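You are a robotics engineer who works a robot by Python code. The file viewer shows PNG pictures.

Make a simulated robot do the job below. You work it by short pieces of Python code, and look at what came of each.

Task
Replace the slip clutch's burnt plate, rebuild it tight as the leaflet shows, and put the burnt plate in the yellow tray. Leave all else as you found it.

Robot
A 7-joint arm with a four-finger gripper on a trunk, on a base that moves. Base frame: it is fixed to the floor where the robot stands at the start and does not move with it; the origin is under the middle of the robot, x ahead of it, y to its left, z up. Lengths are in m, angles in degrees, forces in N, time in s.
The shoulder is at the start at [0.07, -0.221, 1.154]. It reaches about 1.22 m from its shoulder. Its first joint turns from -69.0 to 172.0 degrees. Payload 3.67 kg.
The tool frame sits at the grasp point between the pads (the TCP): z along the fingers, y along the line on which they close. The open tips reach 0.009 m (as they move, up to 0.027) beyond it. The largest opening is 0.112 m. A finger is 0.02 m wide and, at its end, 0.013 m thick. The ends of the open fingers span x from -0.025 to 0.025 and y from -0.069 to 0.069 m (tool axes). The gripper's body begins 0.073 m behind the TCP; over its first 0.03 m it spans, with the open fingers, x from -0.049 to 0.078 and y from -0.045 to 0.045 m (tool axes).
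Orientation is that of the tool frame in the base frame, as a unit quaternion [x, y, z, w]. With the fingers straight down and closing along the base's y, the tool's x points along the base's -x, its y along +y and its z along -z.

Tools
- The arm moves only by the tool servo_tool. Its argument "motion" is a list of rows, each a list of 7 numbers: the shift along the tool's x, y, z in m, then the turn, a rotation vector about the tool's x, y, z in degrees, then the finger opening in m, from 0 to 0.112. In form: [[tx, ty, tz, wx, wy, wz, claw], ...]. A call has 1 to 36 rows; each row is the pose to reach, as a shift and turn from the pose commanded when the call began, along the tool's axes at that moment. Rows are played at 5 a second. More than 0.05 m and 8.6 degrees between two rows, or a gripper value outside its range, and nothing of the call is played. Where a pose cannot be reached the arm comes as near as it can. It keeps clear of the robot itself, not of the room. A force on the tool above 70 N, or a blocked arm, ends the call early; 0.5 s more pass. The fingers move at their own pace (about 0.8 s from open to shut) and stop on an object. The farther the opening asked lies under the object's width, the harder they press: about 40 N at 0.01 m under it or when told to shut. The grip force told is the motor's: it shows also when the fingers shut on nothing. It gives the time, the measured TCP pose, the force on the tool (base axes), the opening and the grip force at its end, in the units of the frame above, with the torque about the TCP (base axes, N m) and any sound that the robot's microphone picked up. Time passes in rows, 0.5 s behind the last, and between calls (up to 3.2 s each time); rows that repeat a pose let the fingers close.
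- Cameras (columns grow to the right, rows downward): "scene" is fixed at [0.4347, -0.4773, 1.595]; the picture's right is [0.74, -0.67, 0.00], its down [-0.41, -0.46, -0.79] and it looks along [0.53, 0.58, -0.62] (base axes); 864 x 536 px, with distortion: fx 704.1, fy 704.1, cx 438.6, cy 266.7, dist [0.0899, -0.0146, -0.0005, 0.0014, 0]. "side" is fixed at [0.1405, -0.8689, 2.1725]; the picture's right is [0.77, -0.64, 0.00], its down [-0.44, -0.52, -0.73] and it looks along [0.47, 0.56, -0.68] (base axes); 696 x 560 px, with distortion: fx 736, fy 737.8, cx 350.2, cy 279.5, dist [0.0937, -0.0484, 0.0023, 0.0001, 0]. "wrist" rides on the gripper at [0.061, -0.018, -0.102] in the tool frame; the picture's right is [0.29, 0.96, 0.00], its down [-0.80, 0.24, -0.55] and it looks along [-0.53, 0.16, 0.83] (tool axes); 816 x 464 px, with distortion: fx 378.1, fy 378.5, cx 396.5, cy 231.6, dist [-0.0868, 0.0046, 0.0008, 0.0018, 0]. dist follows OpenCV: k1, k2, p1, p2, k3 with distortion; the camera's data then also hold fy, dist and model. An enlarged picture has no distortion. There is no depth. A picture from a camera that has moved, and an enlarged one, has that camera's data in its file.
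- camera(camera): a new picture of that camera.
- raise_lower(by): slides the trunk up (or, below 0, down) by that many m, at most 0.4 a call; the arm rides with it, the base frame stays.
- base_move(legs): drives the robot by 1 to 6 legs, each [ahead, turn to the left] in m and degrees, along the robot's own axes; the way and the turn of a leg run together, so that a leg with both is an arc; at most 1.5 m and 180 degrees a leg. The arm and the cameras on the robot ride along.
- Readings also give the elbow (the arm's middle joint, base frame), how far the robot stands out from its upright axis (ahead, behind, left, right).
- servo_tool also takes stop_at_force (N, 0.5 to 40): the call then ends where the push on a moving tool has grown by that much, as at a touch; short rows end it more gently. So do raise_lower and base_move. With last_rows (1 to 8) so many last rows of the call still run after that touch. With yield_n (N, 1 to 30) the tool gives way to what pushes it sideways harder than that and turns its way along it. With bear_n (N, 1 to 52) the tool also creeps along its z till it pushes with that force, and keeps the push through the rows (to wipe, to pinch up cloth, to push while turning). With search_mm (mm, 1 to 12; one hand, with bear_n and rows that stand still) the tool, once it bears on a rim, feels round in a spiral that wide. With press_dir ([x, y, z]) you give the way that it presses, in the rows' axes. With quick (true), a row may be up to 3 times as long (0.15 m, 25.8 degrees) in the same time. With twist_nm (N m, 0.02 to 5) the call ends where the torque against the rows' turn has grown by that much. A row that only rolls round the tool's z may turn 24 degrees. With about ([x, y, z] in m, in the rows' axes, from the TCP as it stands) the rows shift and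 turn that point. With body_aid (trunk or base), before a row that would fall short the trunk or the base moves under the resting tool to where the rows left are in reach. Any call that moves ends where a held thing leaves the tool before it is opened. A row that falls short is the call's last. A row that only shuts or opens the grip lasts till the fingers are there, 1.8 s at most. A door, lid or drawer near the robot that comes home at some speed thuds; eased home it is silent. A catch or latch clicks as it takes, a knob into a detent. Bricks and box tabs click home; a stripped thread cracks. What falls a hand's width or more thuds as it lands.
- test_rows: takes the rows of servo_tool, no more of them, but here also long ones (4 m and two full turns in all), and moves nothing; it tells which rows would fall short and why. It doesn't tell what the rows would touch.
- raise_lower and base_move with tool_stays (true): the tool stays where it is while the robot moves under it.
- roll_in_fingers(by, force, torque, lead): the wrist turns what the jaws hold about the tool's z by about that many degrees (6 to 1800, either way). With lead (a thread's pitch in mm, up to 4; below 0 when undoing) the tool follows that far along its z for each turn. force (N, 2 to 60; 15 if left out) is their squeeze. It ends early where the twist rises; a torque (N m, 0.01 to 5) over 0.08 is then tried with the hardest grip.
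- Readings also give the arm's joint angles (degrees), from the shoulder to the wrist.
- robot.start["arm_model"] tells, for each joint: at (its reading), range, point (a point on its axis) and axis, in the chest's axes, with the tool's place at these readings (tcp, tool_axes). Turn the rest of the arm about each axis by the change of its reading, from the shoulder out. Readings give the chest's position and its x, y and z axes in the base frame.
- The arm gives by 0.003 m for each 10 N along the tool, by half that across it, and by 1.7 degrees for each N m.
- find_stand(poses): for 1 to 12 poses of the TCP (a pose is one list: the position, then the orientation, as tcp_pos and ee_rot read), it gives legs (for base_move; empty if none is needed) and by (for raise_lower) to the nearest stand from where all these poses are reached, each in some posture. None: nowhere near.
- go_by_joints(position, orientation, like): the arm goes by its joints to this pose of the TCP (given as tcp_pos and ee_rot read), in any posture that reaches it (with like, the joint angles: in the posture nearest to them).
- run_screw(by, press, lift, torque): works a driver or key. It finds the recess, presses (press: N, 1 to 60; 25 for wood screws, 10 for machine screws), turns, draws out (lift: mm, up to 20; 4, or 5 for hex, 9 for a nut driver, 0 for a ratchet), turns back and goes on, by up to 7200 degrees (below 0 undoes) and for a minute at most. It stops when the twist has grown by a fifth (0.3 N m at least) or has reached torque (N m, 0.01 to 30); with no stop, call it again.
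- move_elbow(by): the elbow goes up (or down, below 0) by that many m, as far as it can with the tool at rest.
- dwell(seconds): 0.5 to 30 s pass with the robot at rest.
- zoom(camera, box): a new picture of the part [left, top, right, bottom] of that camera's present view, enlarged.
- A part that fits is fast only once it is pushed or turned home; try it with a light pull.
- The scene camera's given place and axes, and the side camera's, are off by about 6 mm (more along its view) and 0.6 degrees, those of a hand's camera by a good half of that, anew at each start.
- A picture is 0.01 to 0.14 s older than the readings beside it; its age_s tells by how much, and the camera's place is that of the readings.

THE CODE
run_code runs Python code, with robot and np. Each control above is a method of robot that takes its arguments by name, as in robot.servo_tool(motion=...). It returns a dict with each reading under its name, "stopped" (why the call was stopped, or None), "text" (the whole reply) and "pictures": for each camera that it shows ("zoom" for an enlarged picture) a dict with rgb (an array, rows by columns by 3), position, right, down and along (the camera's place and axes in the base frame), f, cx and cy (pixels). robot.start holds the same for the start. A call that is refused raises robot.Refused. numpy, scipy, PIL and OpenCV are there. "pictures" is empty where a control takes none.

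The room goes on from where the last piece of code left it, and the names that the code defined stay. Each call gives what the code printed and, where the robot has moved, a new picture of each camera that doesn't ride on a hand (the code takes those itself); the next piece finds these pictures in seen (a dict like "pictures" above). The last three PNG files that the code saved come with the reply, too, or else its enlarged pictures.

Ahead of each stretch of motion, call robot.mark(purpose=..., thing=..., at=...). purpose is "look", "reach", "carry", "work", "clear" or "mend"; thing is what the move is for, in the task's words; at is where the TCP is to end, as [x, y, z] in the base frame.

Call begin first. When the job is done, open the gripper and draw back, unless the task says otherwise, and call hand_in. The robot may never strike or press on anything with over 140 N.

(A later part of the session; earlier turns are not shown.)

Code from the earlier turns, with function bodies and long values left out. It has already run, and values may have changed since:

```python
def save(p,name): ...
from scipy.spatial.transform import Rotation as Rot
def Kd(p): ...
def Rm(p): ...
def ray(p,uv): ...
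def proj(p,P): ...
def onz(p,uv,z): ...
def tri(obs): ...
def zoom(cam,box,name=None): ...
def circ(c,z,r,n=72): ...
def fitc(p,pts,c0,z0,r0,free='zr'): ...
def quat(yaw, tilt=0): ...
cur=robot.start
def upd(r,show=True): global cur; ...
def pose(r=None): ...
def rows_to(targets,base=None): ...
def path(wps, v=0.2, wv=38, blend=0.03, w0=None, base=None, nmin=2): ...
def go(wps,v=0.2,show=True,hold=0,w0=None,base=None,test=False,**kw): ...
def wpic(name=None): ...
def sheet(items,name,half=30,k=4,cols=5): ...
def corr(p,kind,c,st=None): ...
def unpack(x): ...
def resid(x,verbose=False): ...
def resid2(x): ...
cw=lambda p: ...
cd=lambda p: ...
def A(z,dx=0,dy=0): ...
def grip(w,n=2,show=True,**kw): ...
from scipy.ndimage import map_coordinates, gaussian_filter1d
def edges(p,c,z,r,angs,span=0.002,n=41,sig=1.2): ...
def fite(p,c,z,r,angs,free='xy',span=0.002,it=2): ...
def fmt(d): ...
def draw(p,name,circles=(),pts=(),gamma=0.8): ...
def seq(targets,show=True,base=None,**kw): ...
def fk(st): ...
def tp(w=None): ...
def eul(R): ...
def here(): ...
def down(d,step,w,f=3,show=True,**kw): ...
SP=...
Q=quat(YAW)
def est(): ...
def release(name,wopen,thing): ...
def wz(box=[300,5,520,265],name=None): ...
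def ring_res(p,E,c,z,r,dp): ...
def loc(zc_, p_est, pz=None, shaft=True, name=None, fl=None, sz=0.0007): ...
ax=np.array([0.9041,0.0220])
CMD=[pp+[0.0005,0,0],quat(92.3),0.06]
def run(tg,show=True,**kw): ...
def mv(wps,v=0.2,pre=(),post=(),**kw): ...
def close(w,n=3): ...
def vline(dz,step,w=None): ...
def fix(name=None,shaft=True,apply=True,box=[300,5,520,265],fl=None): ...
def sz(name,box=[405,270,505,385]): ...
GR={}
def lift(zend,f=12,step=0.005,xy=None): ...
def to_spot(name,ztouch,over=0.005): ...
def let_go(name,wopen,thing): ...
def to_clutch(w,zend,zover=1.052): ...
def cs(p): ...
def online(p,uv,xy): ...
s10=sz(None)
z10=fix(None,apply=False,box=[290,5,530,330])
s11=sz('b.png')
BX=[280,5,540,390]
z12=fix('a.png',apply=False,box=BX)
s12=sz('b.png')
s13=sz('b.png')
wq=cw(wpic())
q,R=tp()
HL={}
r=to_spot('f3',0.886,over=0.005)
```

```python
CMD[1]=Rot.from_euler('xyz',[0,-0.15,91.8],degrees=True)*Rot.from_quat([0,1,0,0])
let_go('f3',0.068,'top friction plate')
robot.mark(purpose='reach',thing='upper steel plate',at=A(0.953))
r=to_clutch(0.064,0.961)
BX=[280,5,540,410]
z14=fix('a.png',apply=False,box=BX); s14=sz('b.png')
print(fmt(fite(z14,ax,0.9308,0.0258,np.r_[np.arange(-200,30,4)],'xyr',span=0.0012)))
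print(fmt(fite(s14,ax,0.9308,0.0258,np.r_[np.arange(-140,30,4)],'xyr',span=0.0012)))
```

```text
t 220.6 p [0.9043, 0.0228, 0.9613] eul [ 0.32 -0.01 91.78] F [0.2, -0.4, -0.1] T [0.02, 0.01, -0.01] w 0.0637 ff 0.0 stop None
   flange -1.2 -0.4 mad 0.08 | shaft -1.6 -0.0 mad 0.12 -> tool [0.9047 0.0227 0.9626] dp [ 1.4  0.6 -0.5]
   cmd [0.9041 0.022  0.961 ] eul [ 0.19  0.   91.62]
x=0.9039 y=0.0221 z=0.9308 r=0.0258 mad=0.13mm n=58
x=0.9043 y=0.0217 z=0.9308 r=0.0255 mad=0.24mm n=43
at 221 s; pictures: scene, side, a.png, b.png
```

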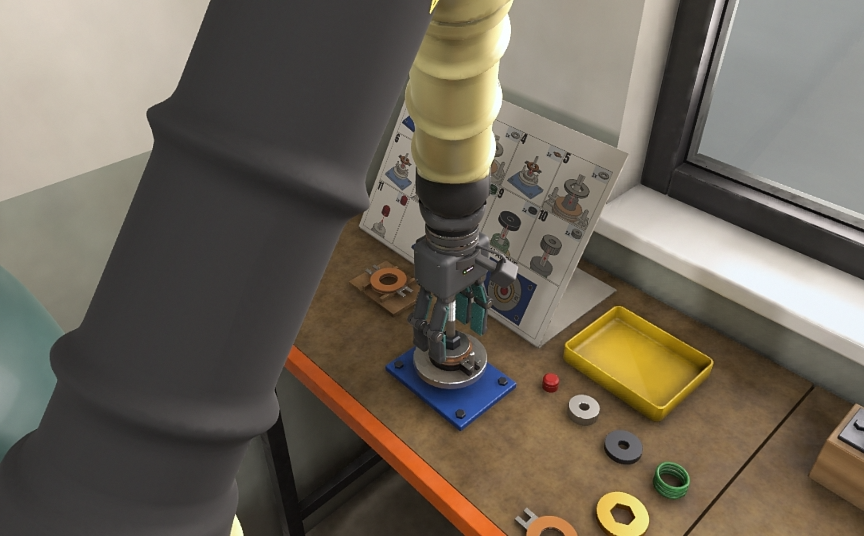

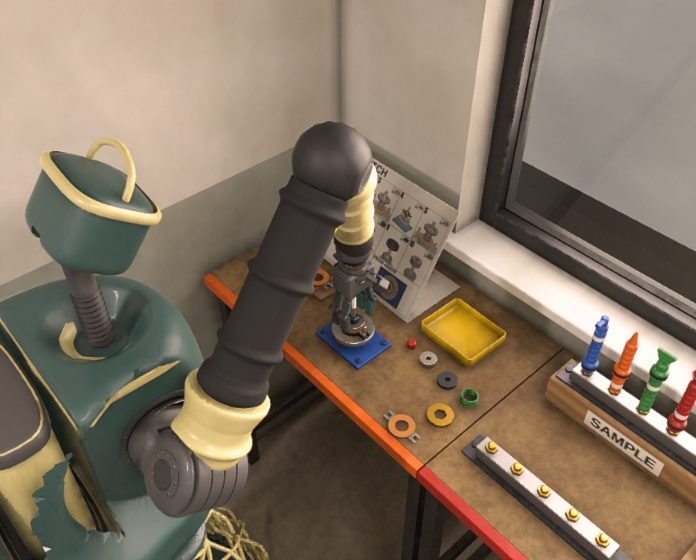

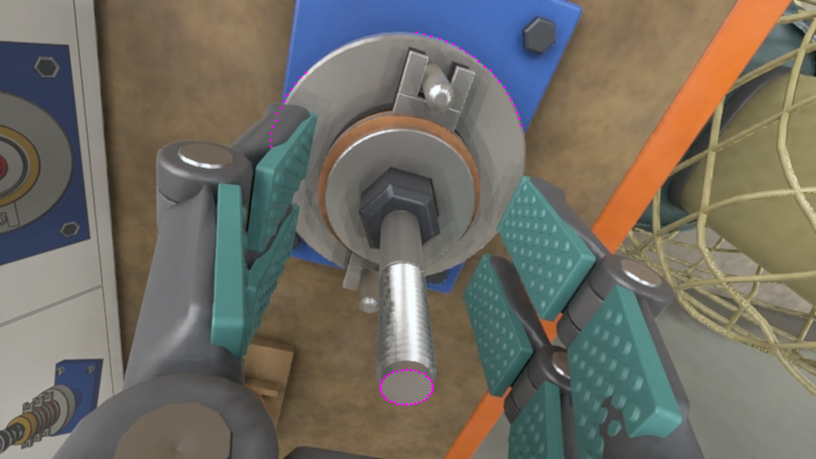

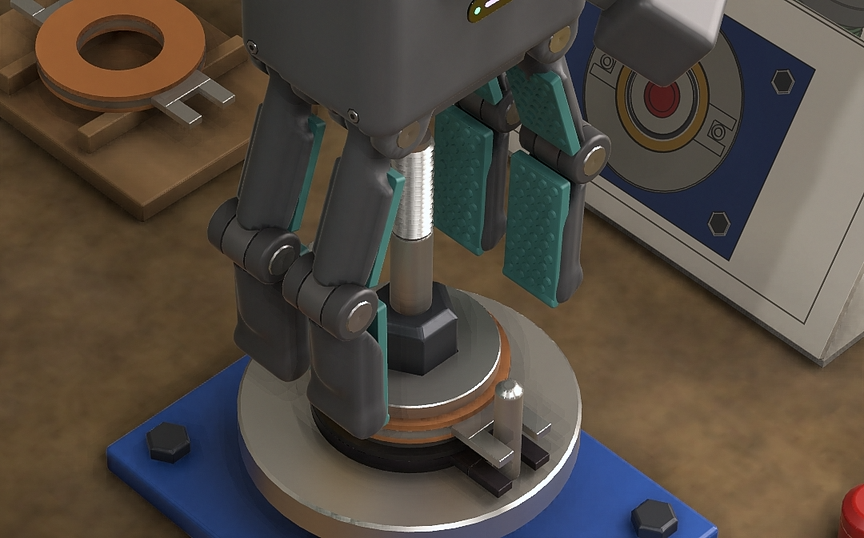

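```python
def tipz(sp,tool,w,zguess=0.024,fxs=(0.009,0.012,0.015,0.018,0.021)):
    q,R=tool; img=sp['rgb'].astype(float); teal=(img[...,1]+img[...,2])/2-img[...,0]; out=[]
    for fx in fxs:
        zz=zguess+np.linspace(-0.005,0.005,101)
        uv=proj(sp,q+R.apply(np.c_[np.full(101,fx),np.full(101,-w/2-0.0004),zz]))
        v=map_coordinates(teal,[uv[:,1],uv[:,0]],order=1); g=gaussian_filter1d(v,3,order=1); out.append(zz[np.argmin(g)])
    m=np.median(out); print('   tip reach',np.round(out,4),'tip z %.4f'%(q[2]-m)); return q[2]-m
tipz(s10,z10['tool'],0.0699); tipz(s11,GR['brass']['tool'],0.0569); tipz(s12,z12['tool'],0.0678); tipz(s13,GR['f3']['tool'],0.0559); tipz(s14,z14['tool'],0.0637)
```

```text
tip reach [0.0227 0.0227 0.0227 0.0227 0.0227] tip z 0.9629
   tip reach [0.0229 0.0252 0.0255 0.0255 0.0256] tip z 0.9414
   tip reach [0.0231 0.0231 0.0231 0.0231 0.0232] tip z 0.9399
   tip reach [0.0213 0.0258 0.0256 0.0257 0.0258] tip z 0.9300
   tip reach [0.0236 0.0236 0.0236 0.0235 0.0236] tip z 0.9390
at 221 s; pictures: none, as the robot has not moved
```

```python
CMD[0]=np.array([0.9046,0.0226,0.9626])
mv([(A(0.9525),Q,0.061)],v=0.04,post=[(A(0.9525),Q,0.044)]*3)
GR['s2']=fix('a.png',apply=False,box=[280,5,540,440]); s15=sz('b.png'); tipz(s15,GR['s2']['tool'],cur['grip_width'])
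```

```text
t 222.5 p [0.9044, 0.0216, 0.9539] eul [-0.16  0.33 91.78] F [-0.5, 1.1, 0.2] T [0.06, -0.03, 0.01] w 0.0506 ff 22.6 stop None
   mean force: [-0.47, 0.66, 0.79]
   flange -0.1 +0.6 mad 0.08 | shaft -0.5 +0.3 mad 0.10 -> tool [0.9046 0.0216 0.9534] dp [ 0.4 -0.3 -0.1]
   cmd [0.9041 0.022  0.9525] eul [-0.24  0.25 91.71]
   tip reach [0.0266 0.0264 0.0265 0.0263 0.0265] tip z 0.9269
at 223 s; pictures: scene, side, a.png, b.png
```

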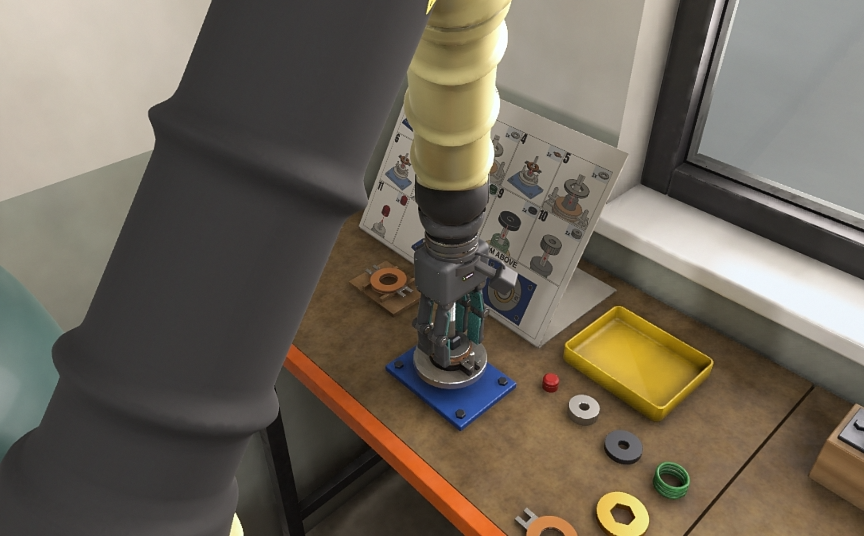

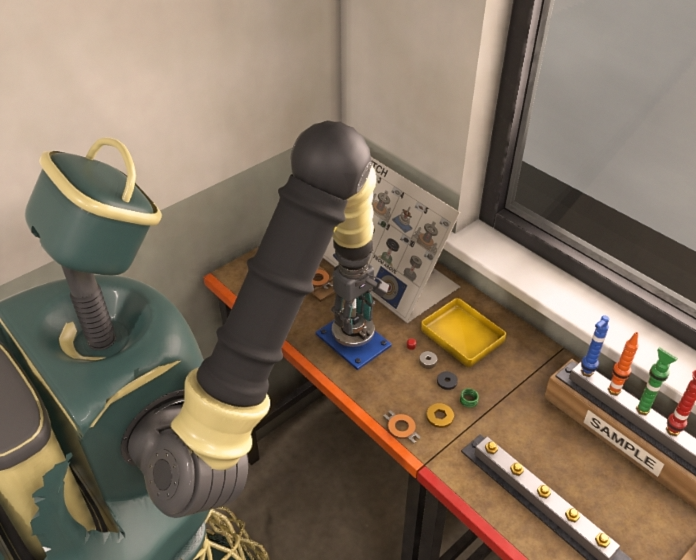

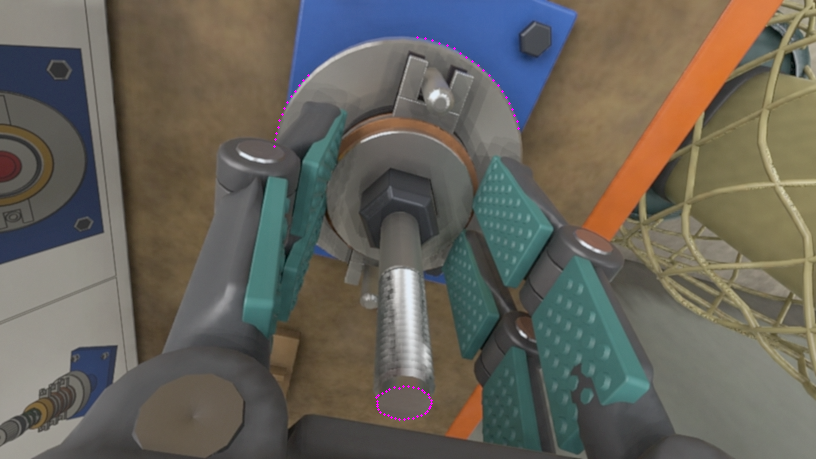

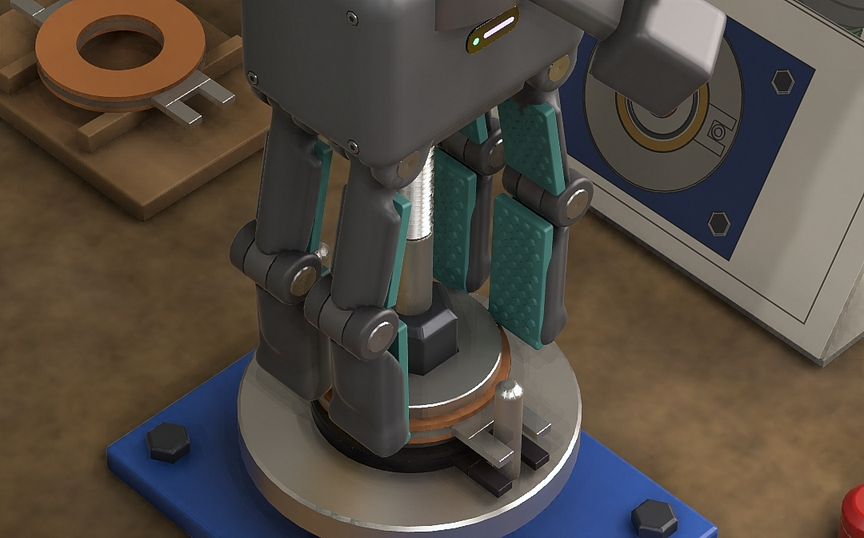

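```python
SP['s2']=(0.908,-0.19)
robot.mark(purpose='carry',thing='upper steel plate',at=[*SP['s2'],0.889])
r=lift(1.042,f=8,xy=CMD[0][:2].copy())
HL['s2']=fix('a.png',apply=False,shaft=False)
assert r['stopped'] is None and r['grip_width']>0.049
r=to_spot('s2',0.889,over=0.005); wpic('c.png');
```

```text
t 226.7 p [0.9044, 0.0222, 1.0402] eul [-0.16  0.33 91.78] F [-0.3, 0.1, -0.7] T [0.01, -0.01, 0.02] w 0.0506 ff 21.9 stop None
   flange +0.3 +1.3 mad 0.07 -> tool [0.9041 0.0216 1.0412] dp [-0.4 -1.2 -0.1]
   cmd [0.9041 0.022  1.042 ] eul [-0.2   0.25 91.67]
t 229.3 p [0.9073, -0.191, 0.8946] eul [ 0.08 -0.08 91.78] F [0.4, -0.6, -0.6] T [0.03, 0.0, 0.02] w 0.0506 ff 21.7 stop None
t 231.3 p [0.9075, -0.1907, 0.8877] eul [-0.08 -0.08 91.78] F [-0.1, 0.6, 1.3] T [0.02, -0.02, 0.0] w 0.0506 ff 22.1 stop stopped in row 7: the force on the tool changed by as much as was asked; the commanded pose now lies on the row's line, as far along as the tool got
  tool [ 0.9078 -0.1893  0.8871] [-0.19 -0.02 91.86]
at 231 s; pictures: scene, side, a.png, c.png
```

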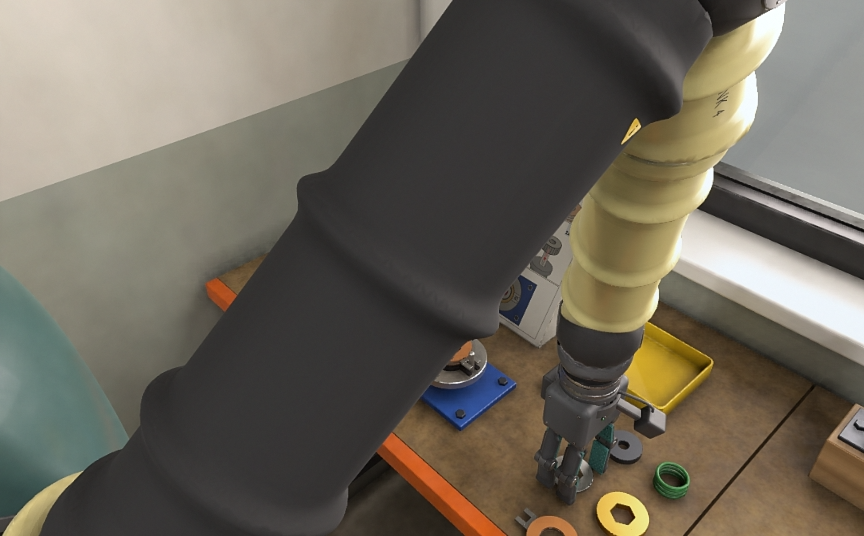

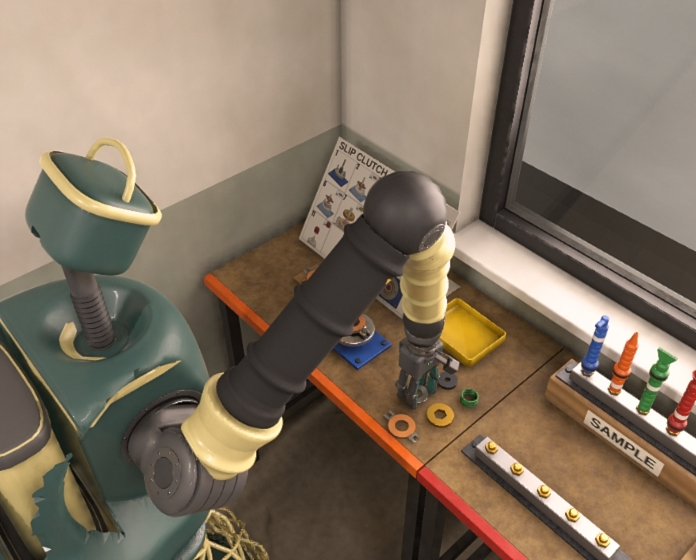

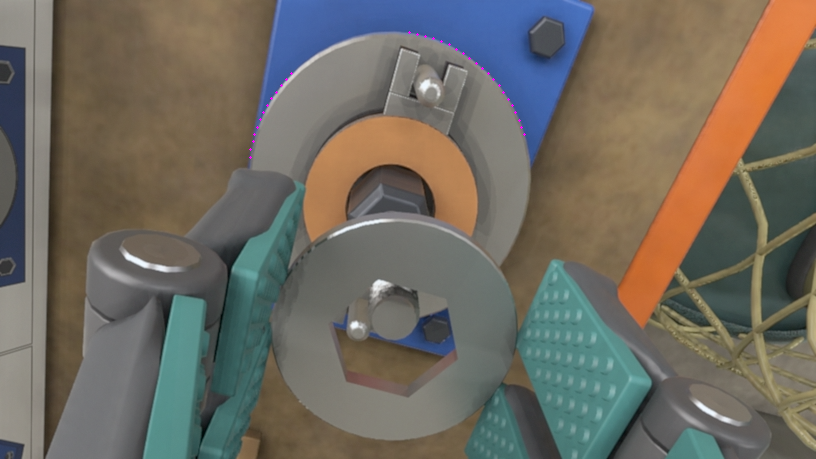

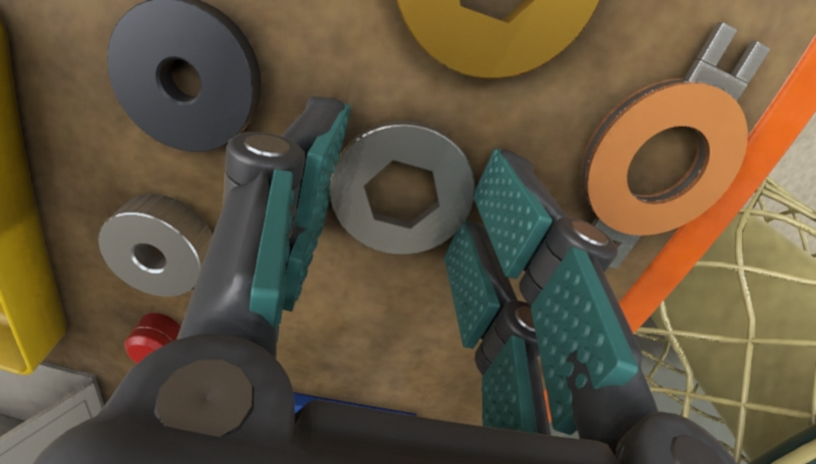

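```python
let_go('s2',0.063,'upper steel plate')
robot.mark(purpose='reach',thing='middle friction plate',at=A(0.945))
r=to_clutch(0.069,0.955)
BX=[280,5,540,440]
z16=fix('a.png',apply=False,box=BX); s16=sz('b.png'); tz=tipz(s16,z16['tool'],cur['grip_width'])
print(fmt(fite(z16,ax,0.9259,0.0286,np.r_[np.arange(-200,-120,4),np.arange(-60,30,4)],'xyr',span=0.001)))
```

```text
t 236.3 p [0.9046, 0.0222, 0.9544] eul [ 0.08 -0.08 91.62] F [0.6, 0.0, -0.1] T [0.0, 0.02, -0.04] w 0.0685 ff 0.1 stop None
   flange -0.0 +0.6 mad 0.12 | shaft -0.8 +1.9 mad 0.18 -> tool [0.9061 0.0223 0.9562] dp [ 0.2 -0.4 -1.1]
   cmd [0.9041 0.022  0.955 ] eul [-0.08  0.08 91.68]
   tip reach [0.0233 0.0233 0.0232 0.0232 0.0232] tip z 0.9330
x=0.9044 y=0.0222 z=0.9259 r=0.0288 mad=0.10mm n=43
at 236 s; pictures: scene, side, a.png, b.png
```

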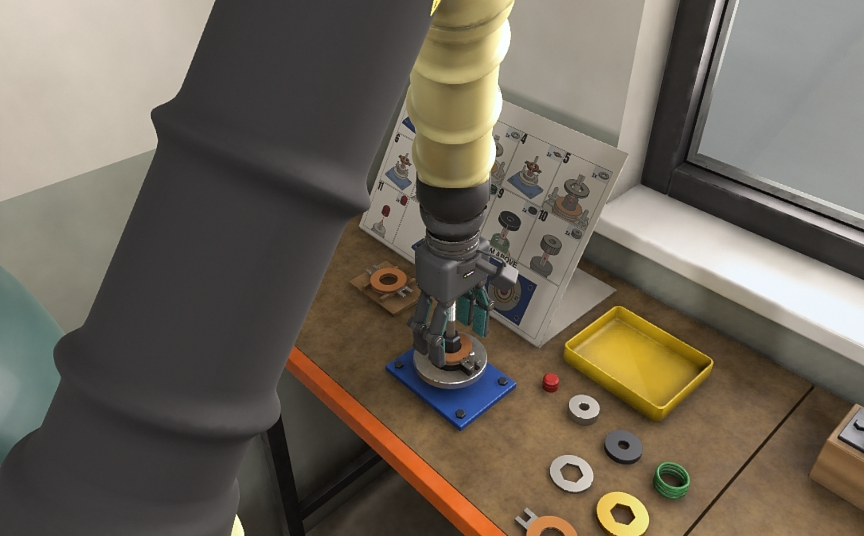

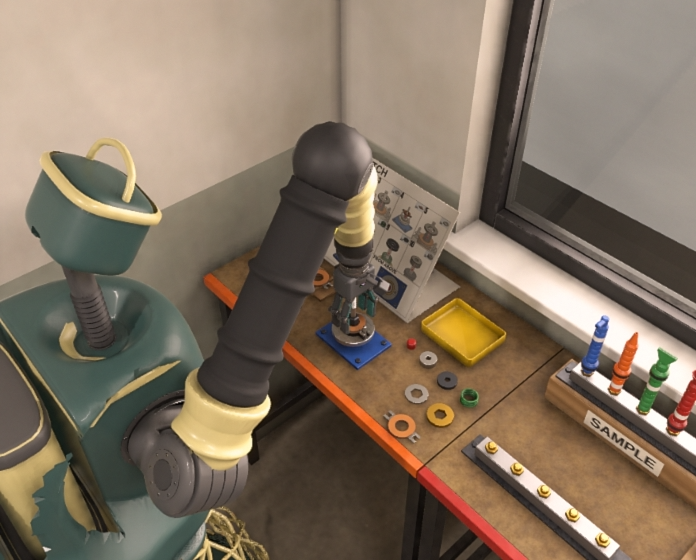

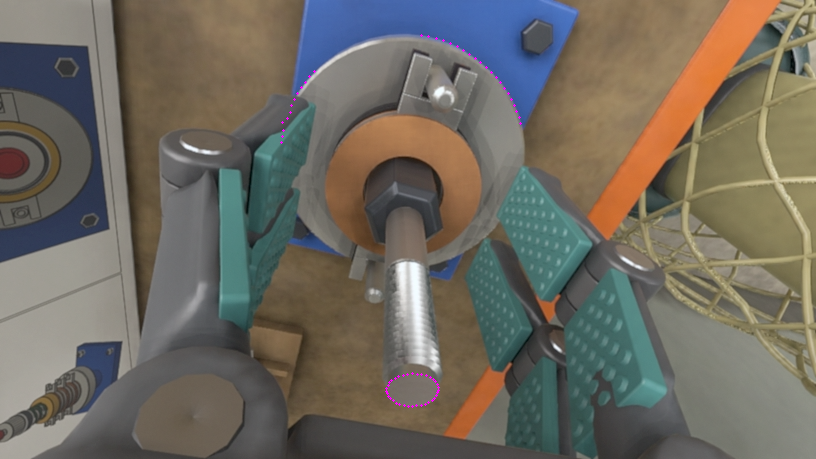

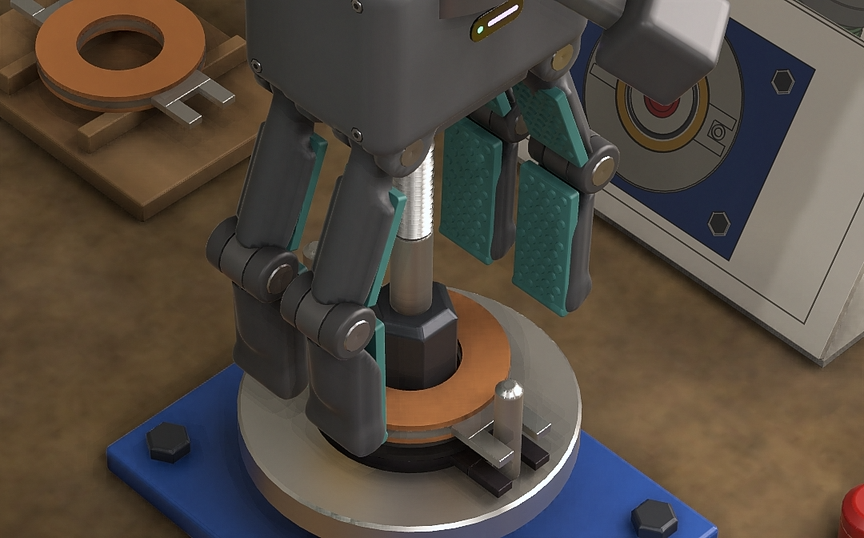

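```python
CMD[0]=np.array([0.9058,0.0223,0.956])
mv([(A(0.9448),Q,0.066)],v=0.04,post=[(A(0.9448),Q,0.049)]*3)
GR['f2']=fix('a.png',apply=False,box=[280,5,540,460],shaft=False); s17=sz('b.png'); tipz(s17,GR['f2']['tool'],cur['grip_width'])
assert 0.0545<cur['grip_width']<0.058
SP['f2']=(0.835,-0.118)
robot.mark(purpose='carry',thing='middle friction plate',at=[*SP['f2'],0.887])
r=lift(1.042,f=8,xy=CMD[0][:2].copy())
HL['f2']=fix(None,apply=False,shaft=False)
assert r['stopped'] is None and r['grip_width']>0.054
r=to_spot('f2',0.887,over=0.005); wpic('c.png');
```

```text
t 238.2 p [0.9028, 0.0216, 0.9448] eul [-0.32  0.01 91.78] F [3.8, 0.0, 1.0] T [0.02, -0.1, -0.04] w 0.0559 ff 26.5 stop None
   mean force: [3.79, -0.89, 0.62]
   flange +0.3 -0.4 mad 0.08 -> tool [0.9039 0.0214 0.945 ] dp [-0.2  0.5 -0.1]
   cmd [0.9041 0.022  0.9448] eul [-0.2   0.04 91.63]
   tip reach [0.0223 0.0245 0.0245 0.0245 0.0245] tip z 0.9205
t 242.8 p [0.9015, 0.0222, 1.0405] eul [ 0.08  0.08 91.62] F [0.4, 0.9, -0.9] T [-0.01, 0.0, -0.03] w 0.0559 ff 26.2 stop None
   flange -0.3 +0.6 mad 0.08 -> tool [0.9025 0.021  1.0415] dp [ 0.3 -0.6 -0.5]
   cmd [0.9041 0.022  1.042 ] eul [ 0.01  0.04 91.71]
t 245.2 p [0.8348, -0.1201, 0.8901] eul [ 0.16 -0.   91.78] F [-0.8, 0.0, -1.6] T [0.02, 0.02, -0.01] w 0.0559 ff 26.0 stop None
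t 246.7 p [0.8337, -0.1195, 0.8866] eul [ 0.16 -0.   91.62] F [0.7, -0.3, 0.7] T [-0.01, 0.0, -0.02] w 0.0559 ff 26.6 stop stopped in row 5: the force on the tool changed by as much as was asked; the commanded pose now lies on the row's line, as far along as the tool got
  tool [ 0.8349 -0.1194  0.8873] [-0.12  0.07 91.74]
at 247 s; pictures: scene, side, a.png, b.png, c.png
```

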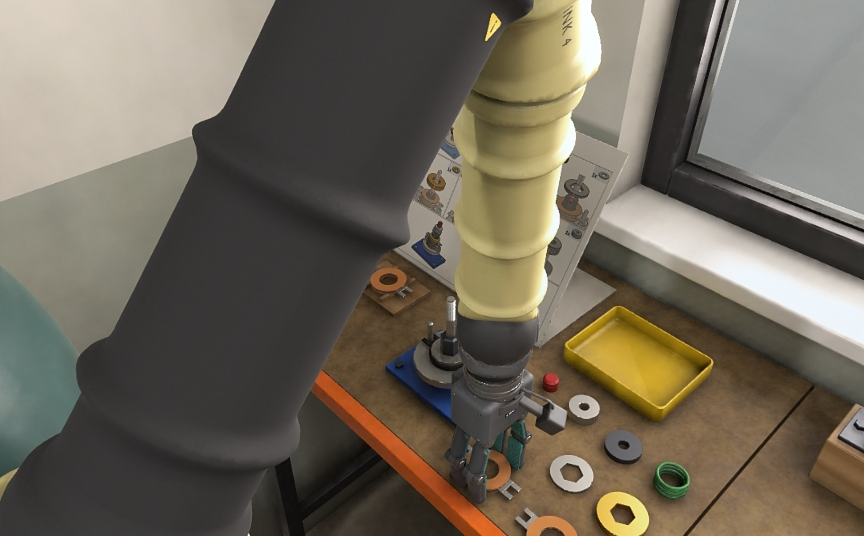

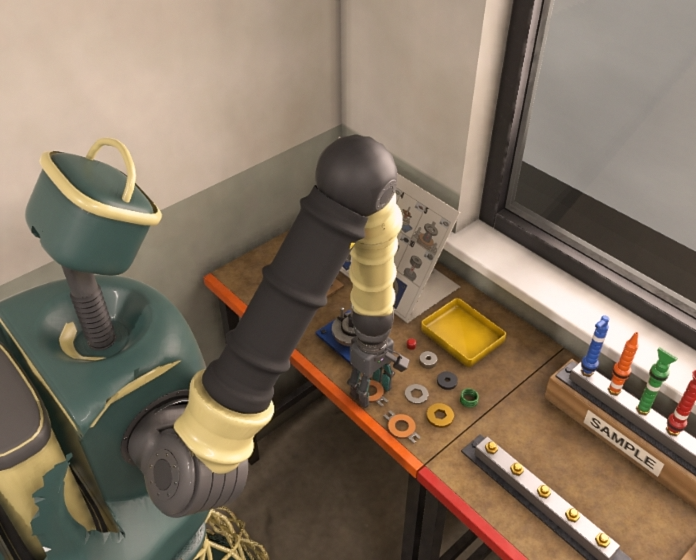

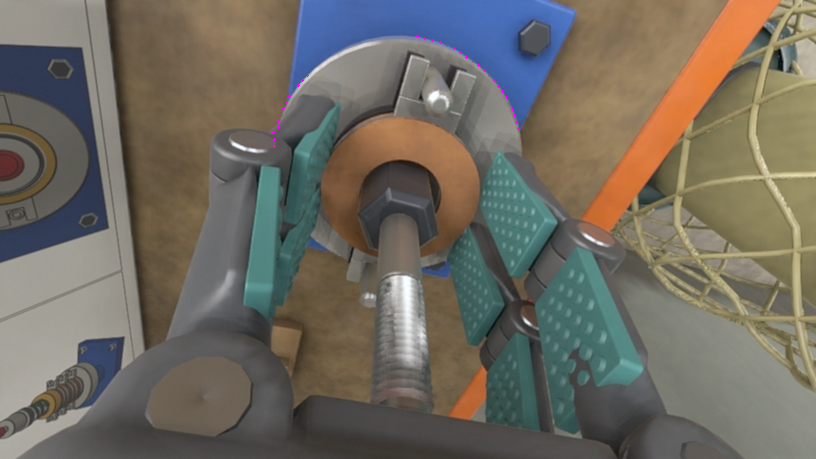

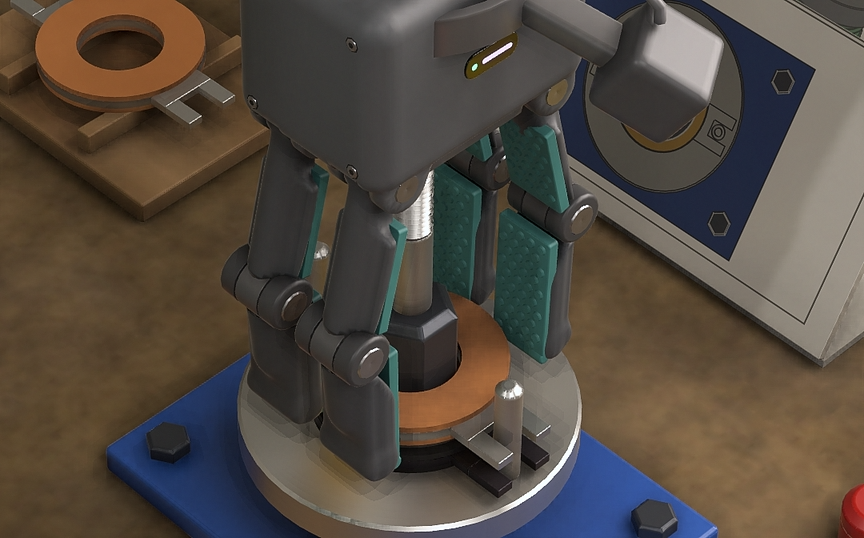

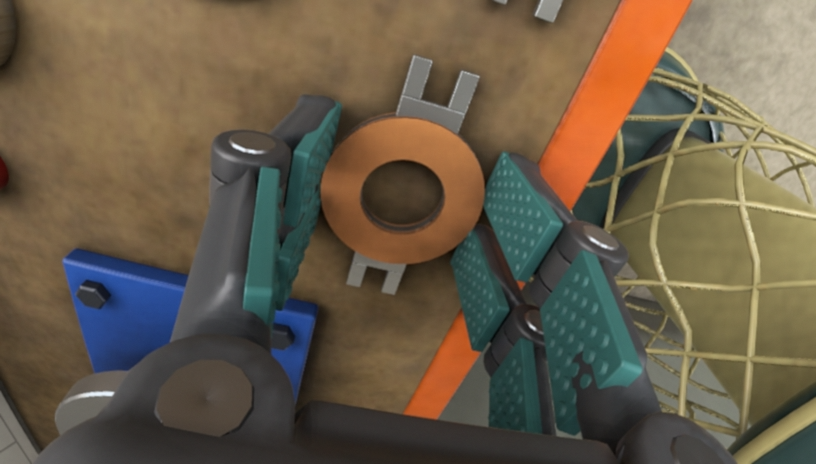

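```python
let_go('f2',0.068,'middle friction plate')
robot.mark(purpose='reach',thing='lower steel plate',at=A(0.9408))
r=to_clutch(0.064,0.952)
z18=fix('a.png',apply=False,box=BX); s18=sz('b.png'); tz=tipz(s18,z18['tool'],cur['grip_width'])
print(fmt(fite(z18,ax,0.9188,0.0258,np.r_[np.arange(-200,30,4)],'xyr',span=0.001)))
```

```text
t 251.4 p [0.9051, 0.0232, 0.953] eul [ 0.16 -0.   91.62] F [-0.4, -0.8, -0.7] T [0.0, -0.02, -0.01] w 0.0645 ff 0.0 stop None
   flange -0.0 +0.3 mad 0.15 | shaft -0.9 +1.6 mad 0.19 -> tool [0.9054 0.0226 0.9528] dp [ 0.3 -0.3 -1. ]
   cmd [0.9041 0.022  0.952 ] eul [ 0.09  0.03 91.69]
   tip reach [0.0241 0.0241 0.0241 0.0241 0.0241] tip z 0.9287
x=0.9043 y=0.0224 z=0.9188 r=0.0260 mad=0.04mm n=58
at 251 s; pictures: scene, side, a.png, b.png
```

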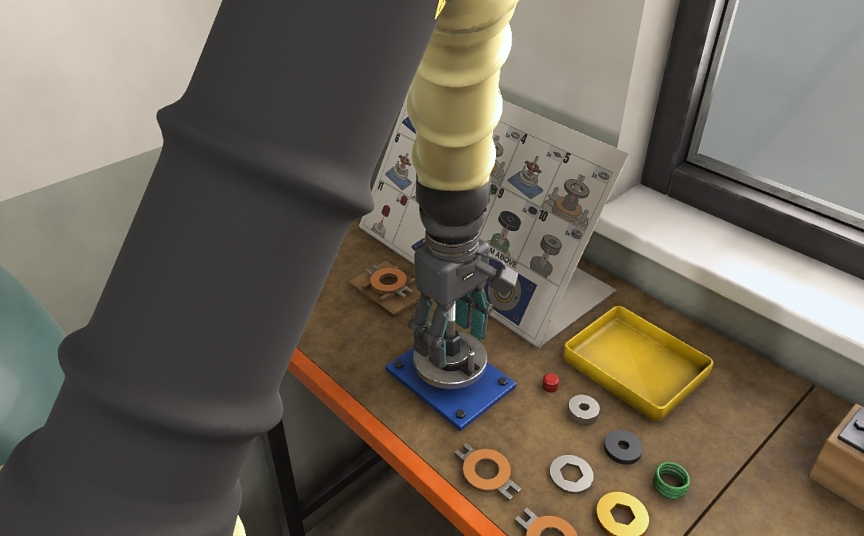

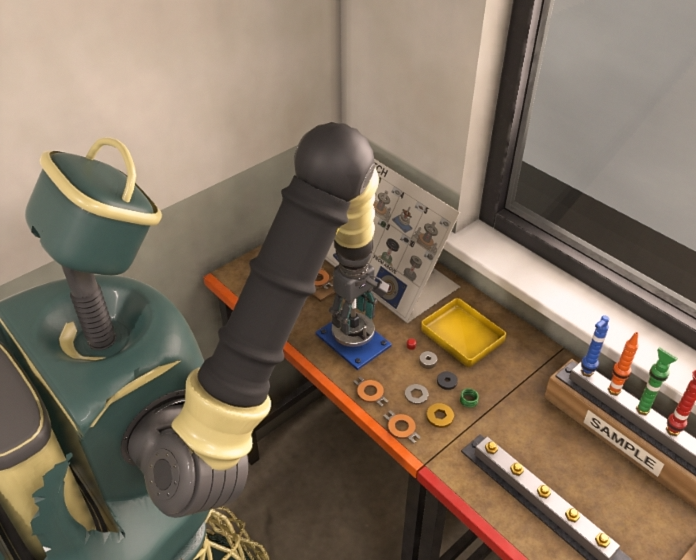

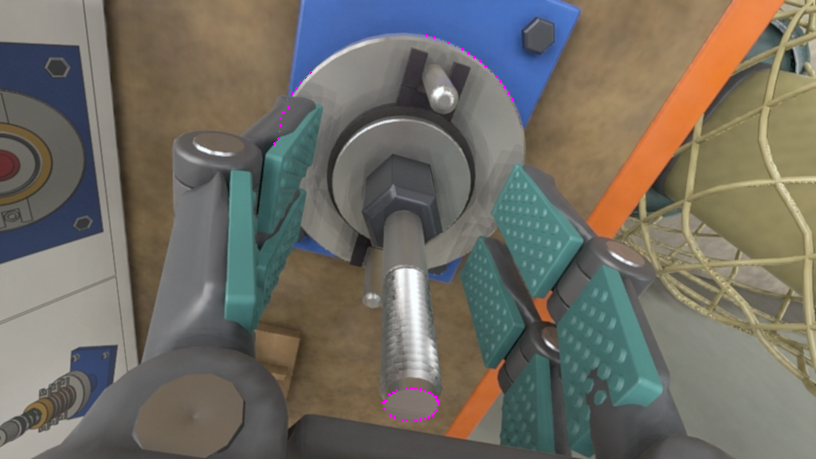

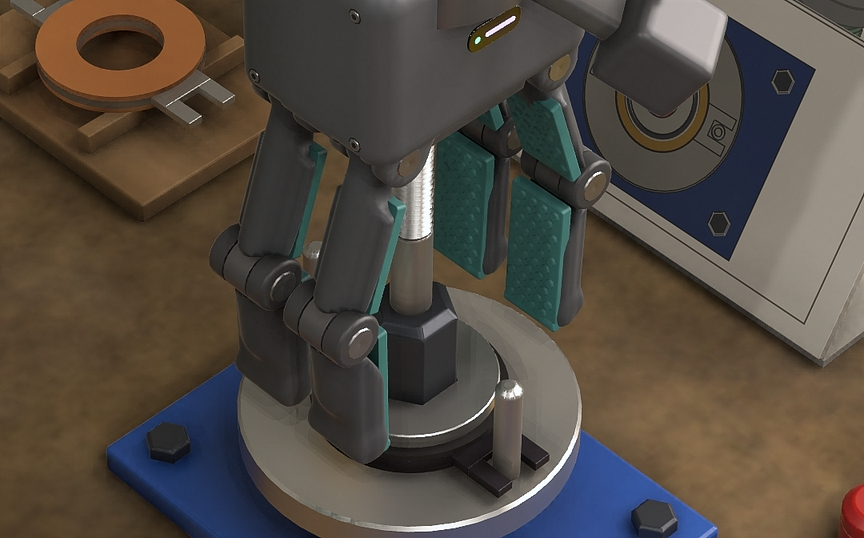

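```python
CMD[0]=np.array([0.9047,0.0223,0.9526])
mv([(A(0.9408),Q,0.061)],v=0.04,post=[(A(0.9408),Q,0.044)]*3)
GR['s1']=fix('a.png',apply=False,box=[280,5,540,460],shaft=False); s19=sz('b.png'); tipz(s19,GR['s1']['tool'],cur['grip_width'])
```

```text
t 253.2 p [0.903, 0.0208, 0.9415] eul [ 0.16 -0.   91.62] F [0.8, 0.2, 1.9] T [0.04, -0.04, -0.02] w 0.0504 ff 21.4 stop None
   mean force: [0.42, 0.26, 0.49]
   flange -0.2 -0.2 mad 0.08 -> tool [0.904  0.0221 0.9415] dp [ 0.2  0.3 -0.3]
   cmd [0.9041 0.022  0.9408] eul [ 0.06  0.01 91.65]
   tip reach [0.0256 0.0252 0.0254 0.0253 0.0253] tip z 0.9162
at 253 s; pictures: scene, side, a.png, b.png
```

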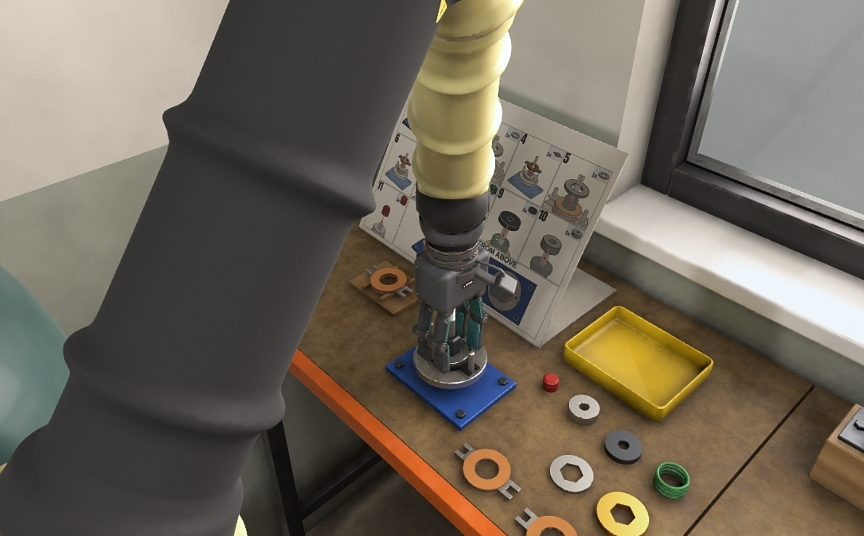

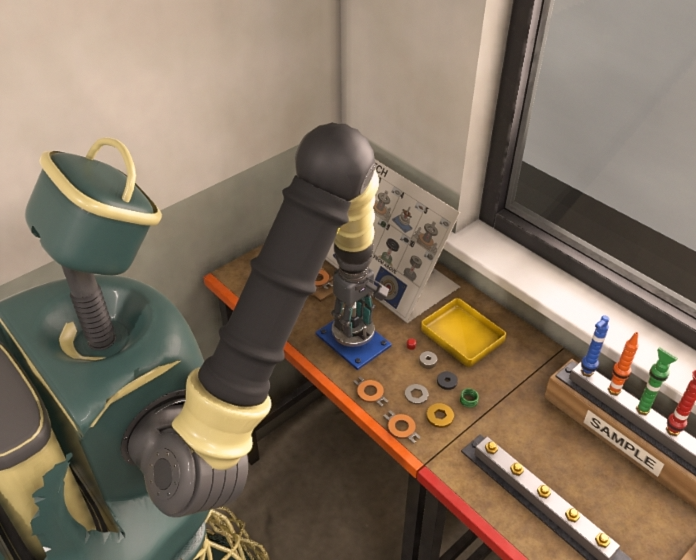

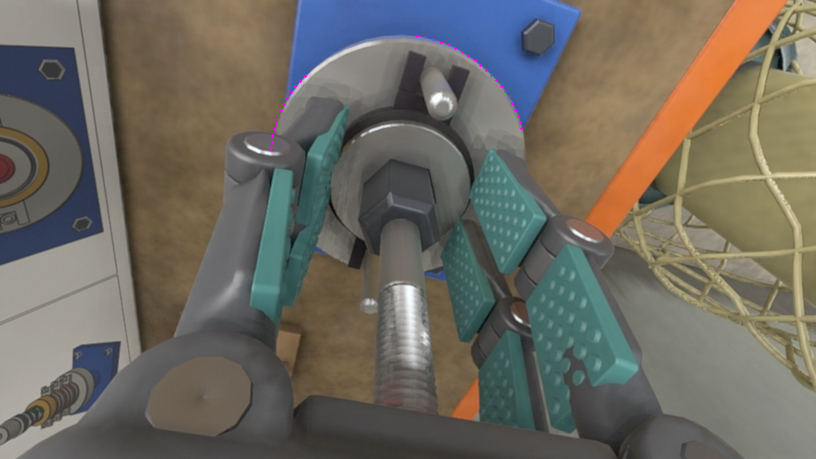

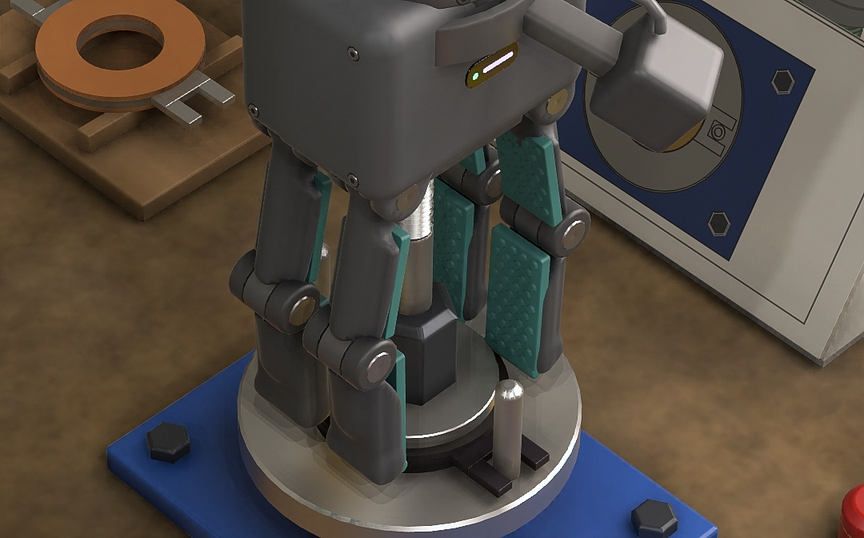

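```python
SP['s1']=(0.917,-0.12)
robot.mark(purpose='carry',thing='lower steel plate',at=[*SP['s1'],0.889])
r=lift(1.043,f=8,xy=CMD[0][:2].copy())
HL['s1']=fix('a.png',apply=False,shaft=False)
assert r['stopped'] is None and r['grip_width']>0.049
r=to_spot('s1',0.889,over=0.005); wpic('c.png');
```

```text
t 258.1 p [0.904, 0.0215, 1.0446] eul [ 0.16 -0.   91.62] F [0.7, -1.4, -1.0] T [0.01, -0.05, 0.0] w 0.0504 ff 20.3 stop None
   flange -0.4 +0.1 mad 0.12 -> tool [0.9031 0.0213 1.0448] dp [ 0.4 -0.1 -1.9]
   cmd [0.9041 0.022  1.043 ] eul [ 0.07 -0.01 91.63]
t 260.6 p [0.9161, -0.1189, 0.8947] eul [ 0.16 -0.   91.62] F [0.5, -0.3, 0.1] T [0.01, -0.02, 0.01] w 0.0504 ff 20.5 stop None
t 262.7 p [0.9155, -0.119, 0.8882] eul [ 0.16 -0.   91.62] F [-1.5, -0.1, 0.6] T [0.0, -0.04, -0.01] w 0.0504 ff 20.7 stop stopped in row 8: the force on the tool changed by as much as was asked; the commanded pose now lies on the row's line, as far along as the tool got
  tool [ 0.9164 -0.1189  0.8901] [ 0.16  0.05 91.62]
at 263 s; pictures: scene, side, a.png, c.png
```

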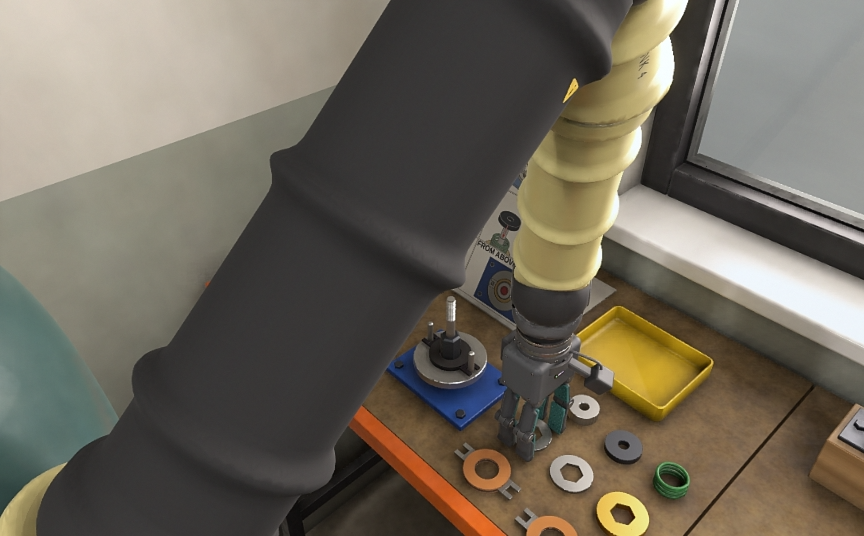

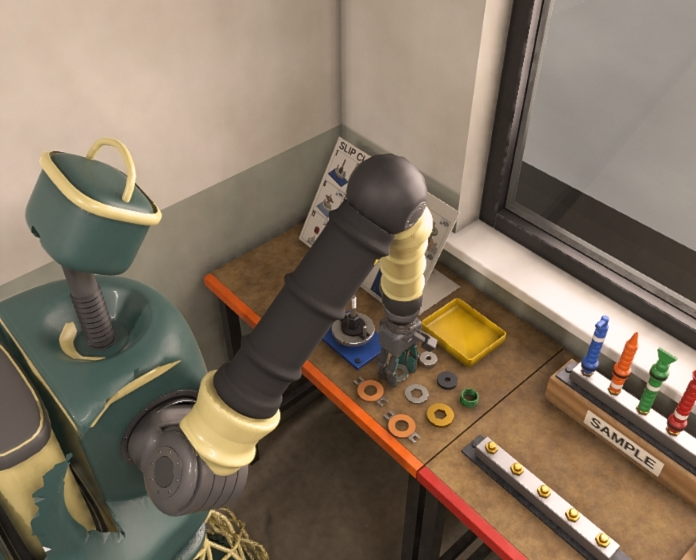

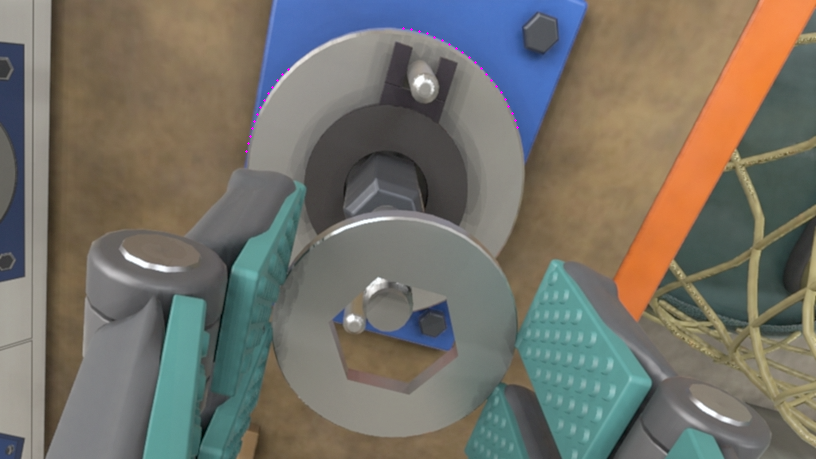

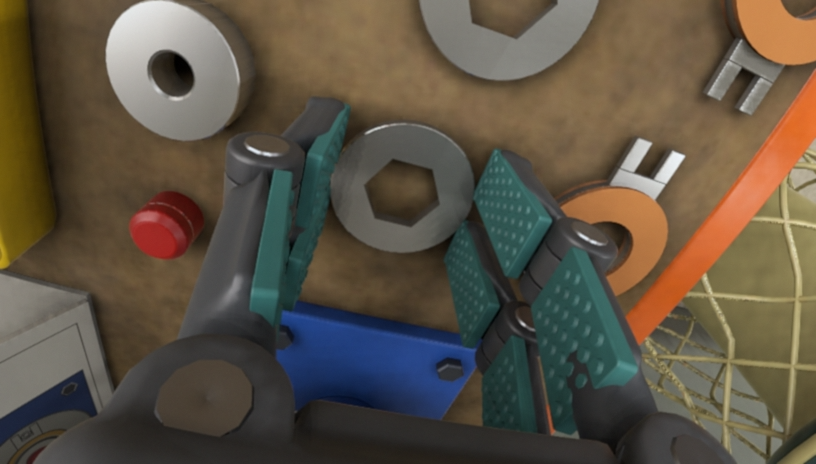

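```python
let_go('s1',0.063,'lower steel plate')
robot.mark(purpose='reach',thing='burnt plate',at=A(0.934))
r=to_clutch(0.068,0.952)
z20=fix('a.png',apply=False,box=BX); s20=sz(None); tz=tipz(s20,z20['tool'],cur['grip_width'])
print(fmt(fite(z20,ax,0.9139,0.0286,np.r_[np.arange(-200,-120,4),np.arange(-60,30,4)],'xyr',span=0.001)))
d=z20['tool'][0]-CMD[0]; assert np.abs(d).max()<0.003
CMD[0]=CMD[0]+0.6*d
r=run([(A(z),Q,0.066) for z in (0.949,0.945,0.941,0.9385,0.937,0.936,0.935,0.934)],stop_at_force=3)
z21=fix('c.png',apply=False,box=BX,shaft=False); s21=sz('b.png'); tz=tipz(s21,z21['tool'],cur['grip_width'])
```

```text
t 267.4 p [0.9049, 0.0201, 0.9527] eul [ 0.08 -0.08 92.11] F [-0.6, 0.5, 0.0] T [0.01, 0.0, 0.02] w 0.0678 ff 0.1 stop None
   flange +0.2 +0.9 mad 0.10 | shaft -0.4 +1.2 mad 0.13 -> tool [0.906  0.0209 0.9528] dp [ 0.1 -0.6 -0.5]
   cmd [0.9041 0.022  0.952 ] eul [-0.07 -0.11 92.1 ]
   tip reach [0.0235 0.0235 0.0235 0.0235 0.0235] tip z 0.9293
x=0.9044 y=0.0223 z=0.9139 r=0.0287 mad=0.11mm n=43
t 269.7 p [0.9023, 0.0215, 0.9346] eul [-0.   -0.16 92.11] F [0.6, -0.4, 0.9] T [-0.04, -0.04, 0.01] w 0.0659 ff 0.0 stop stopped in row 8: the force on the tool changed by as much as was asked; the commanded pose now lies on the row's line, as far along as the tool got
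   flange -0.1 +0.2 mad 0.16 -> tool [0.9031 0.0217 0.9351] dp [-0.2 -0.1 -0.4]
   cmd [0.9028 0.0216 0.9351] eul [-0.04 -0.04 91.97]
   tip reach [0.0227 0.0226 0.0226 0.0227 0.0227] tip z 0.9124
at 270 s; pictures: scene, side, a.png, c.png, b.png
```

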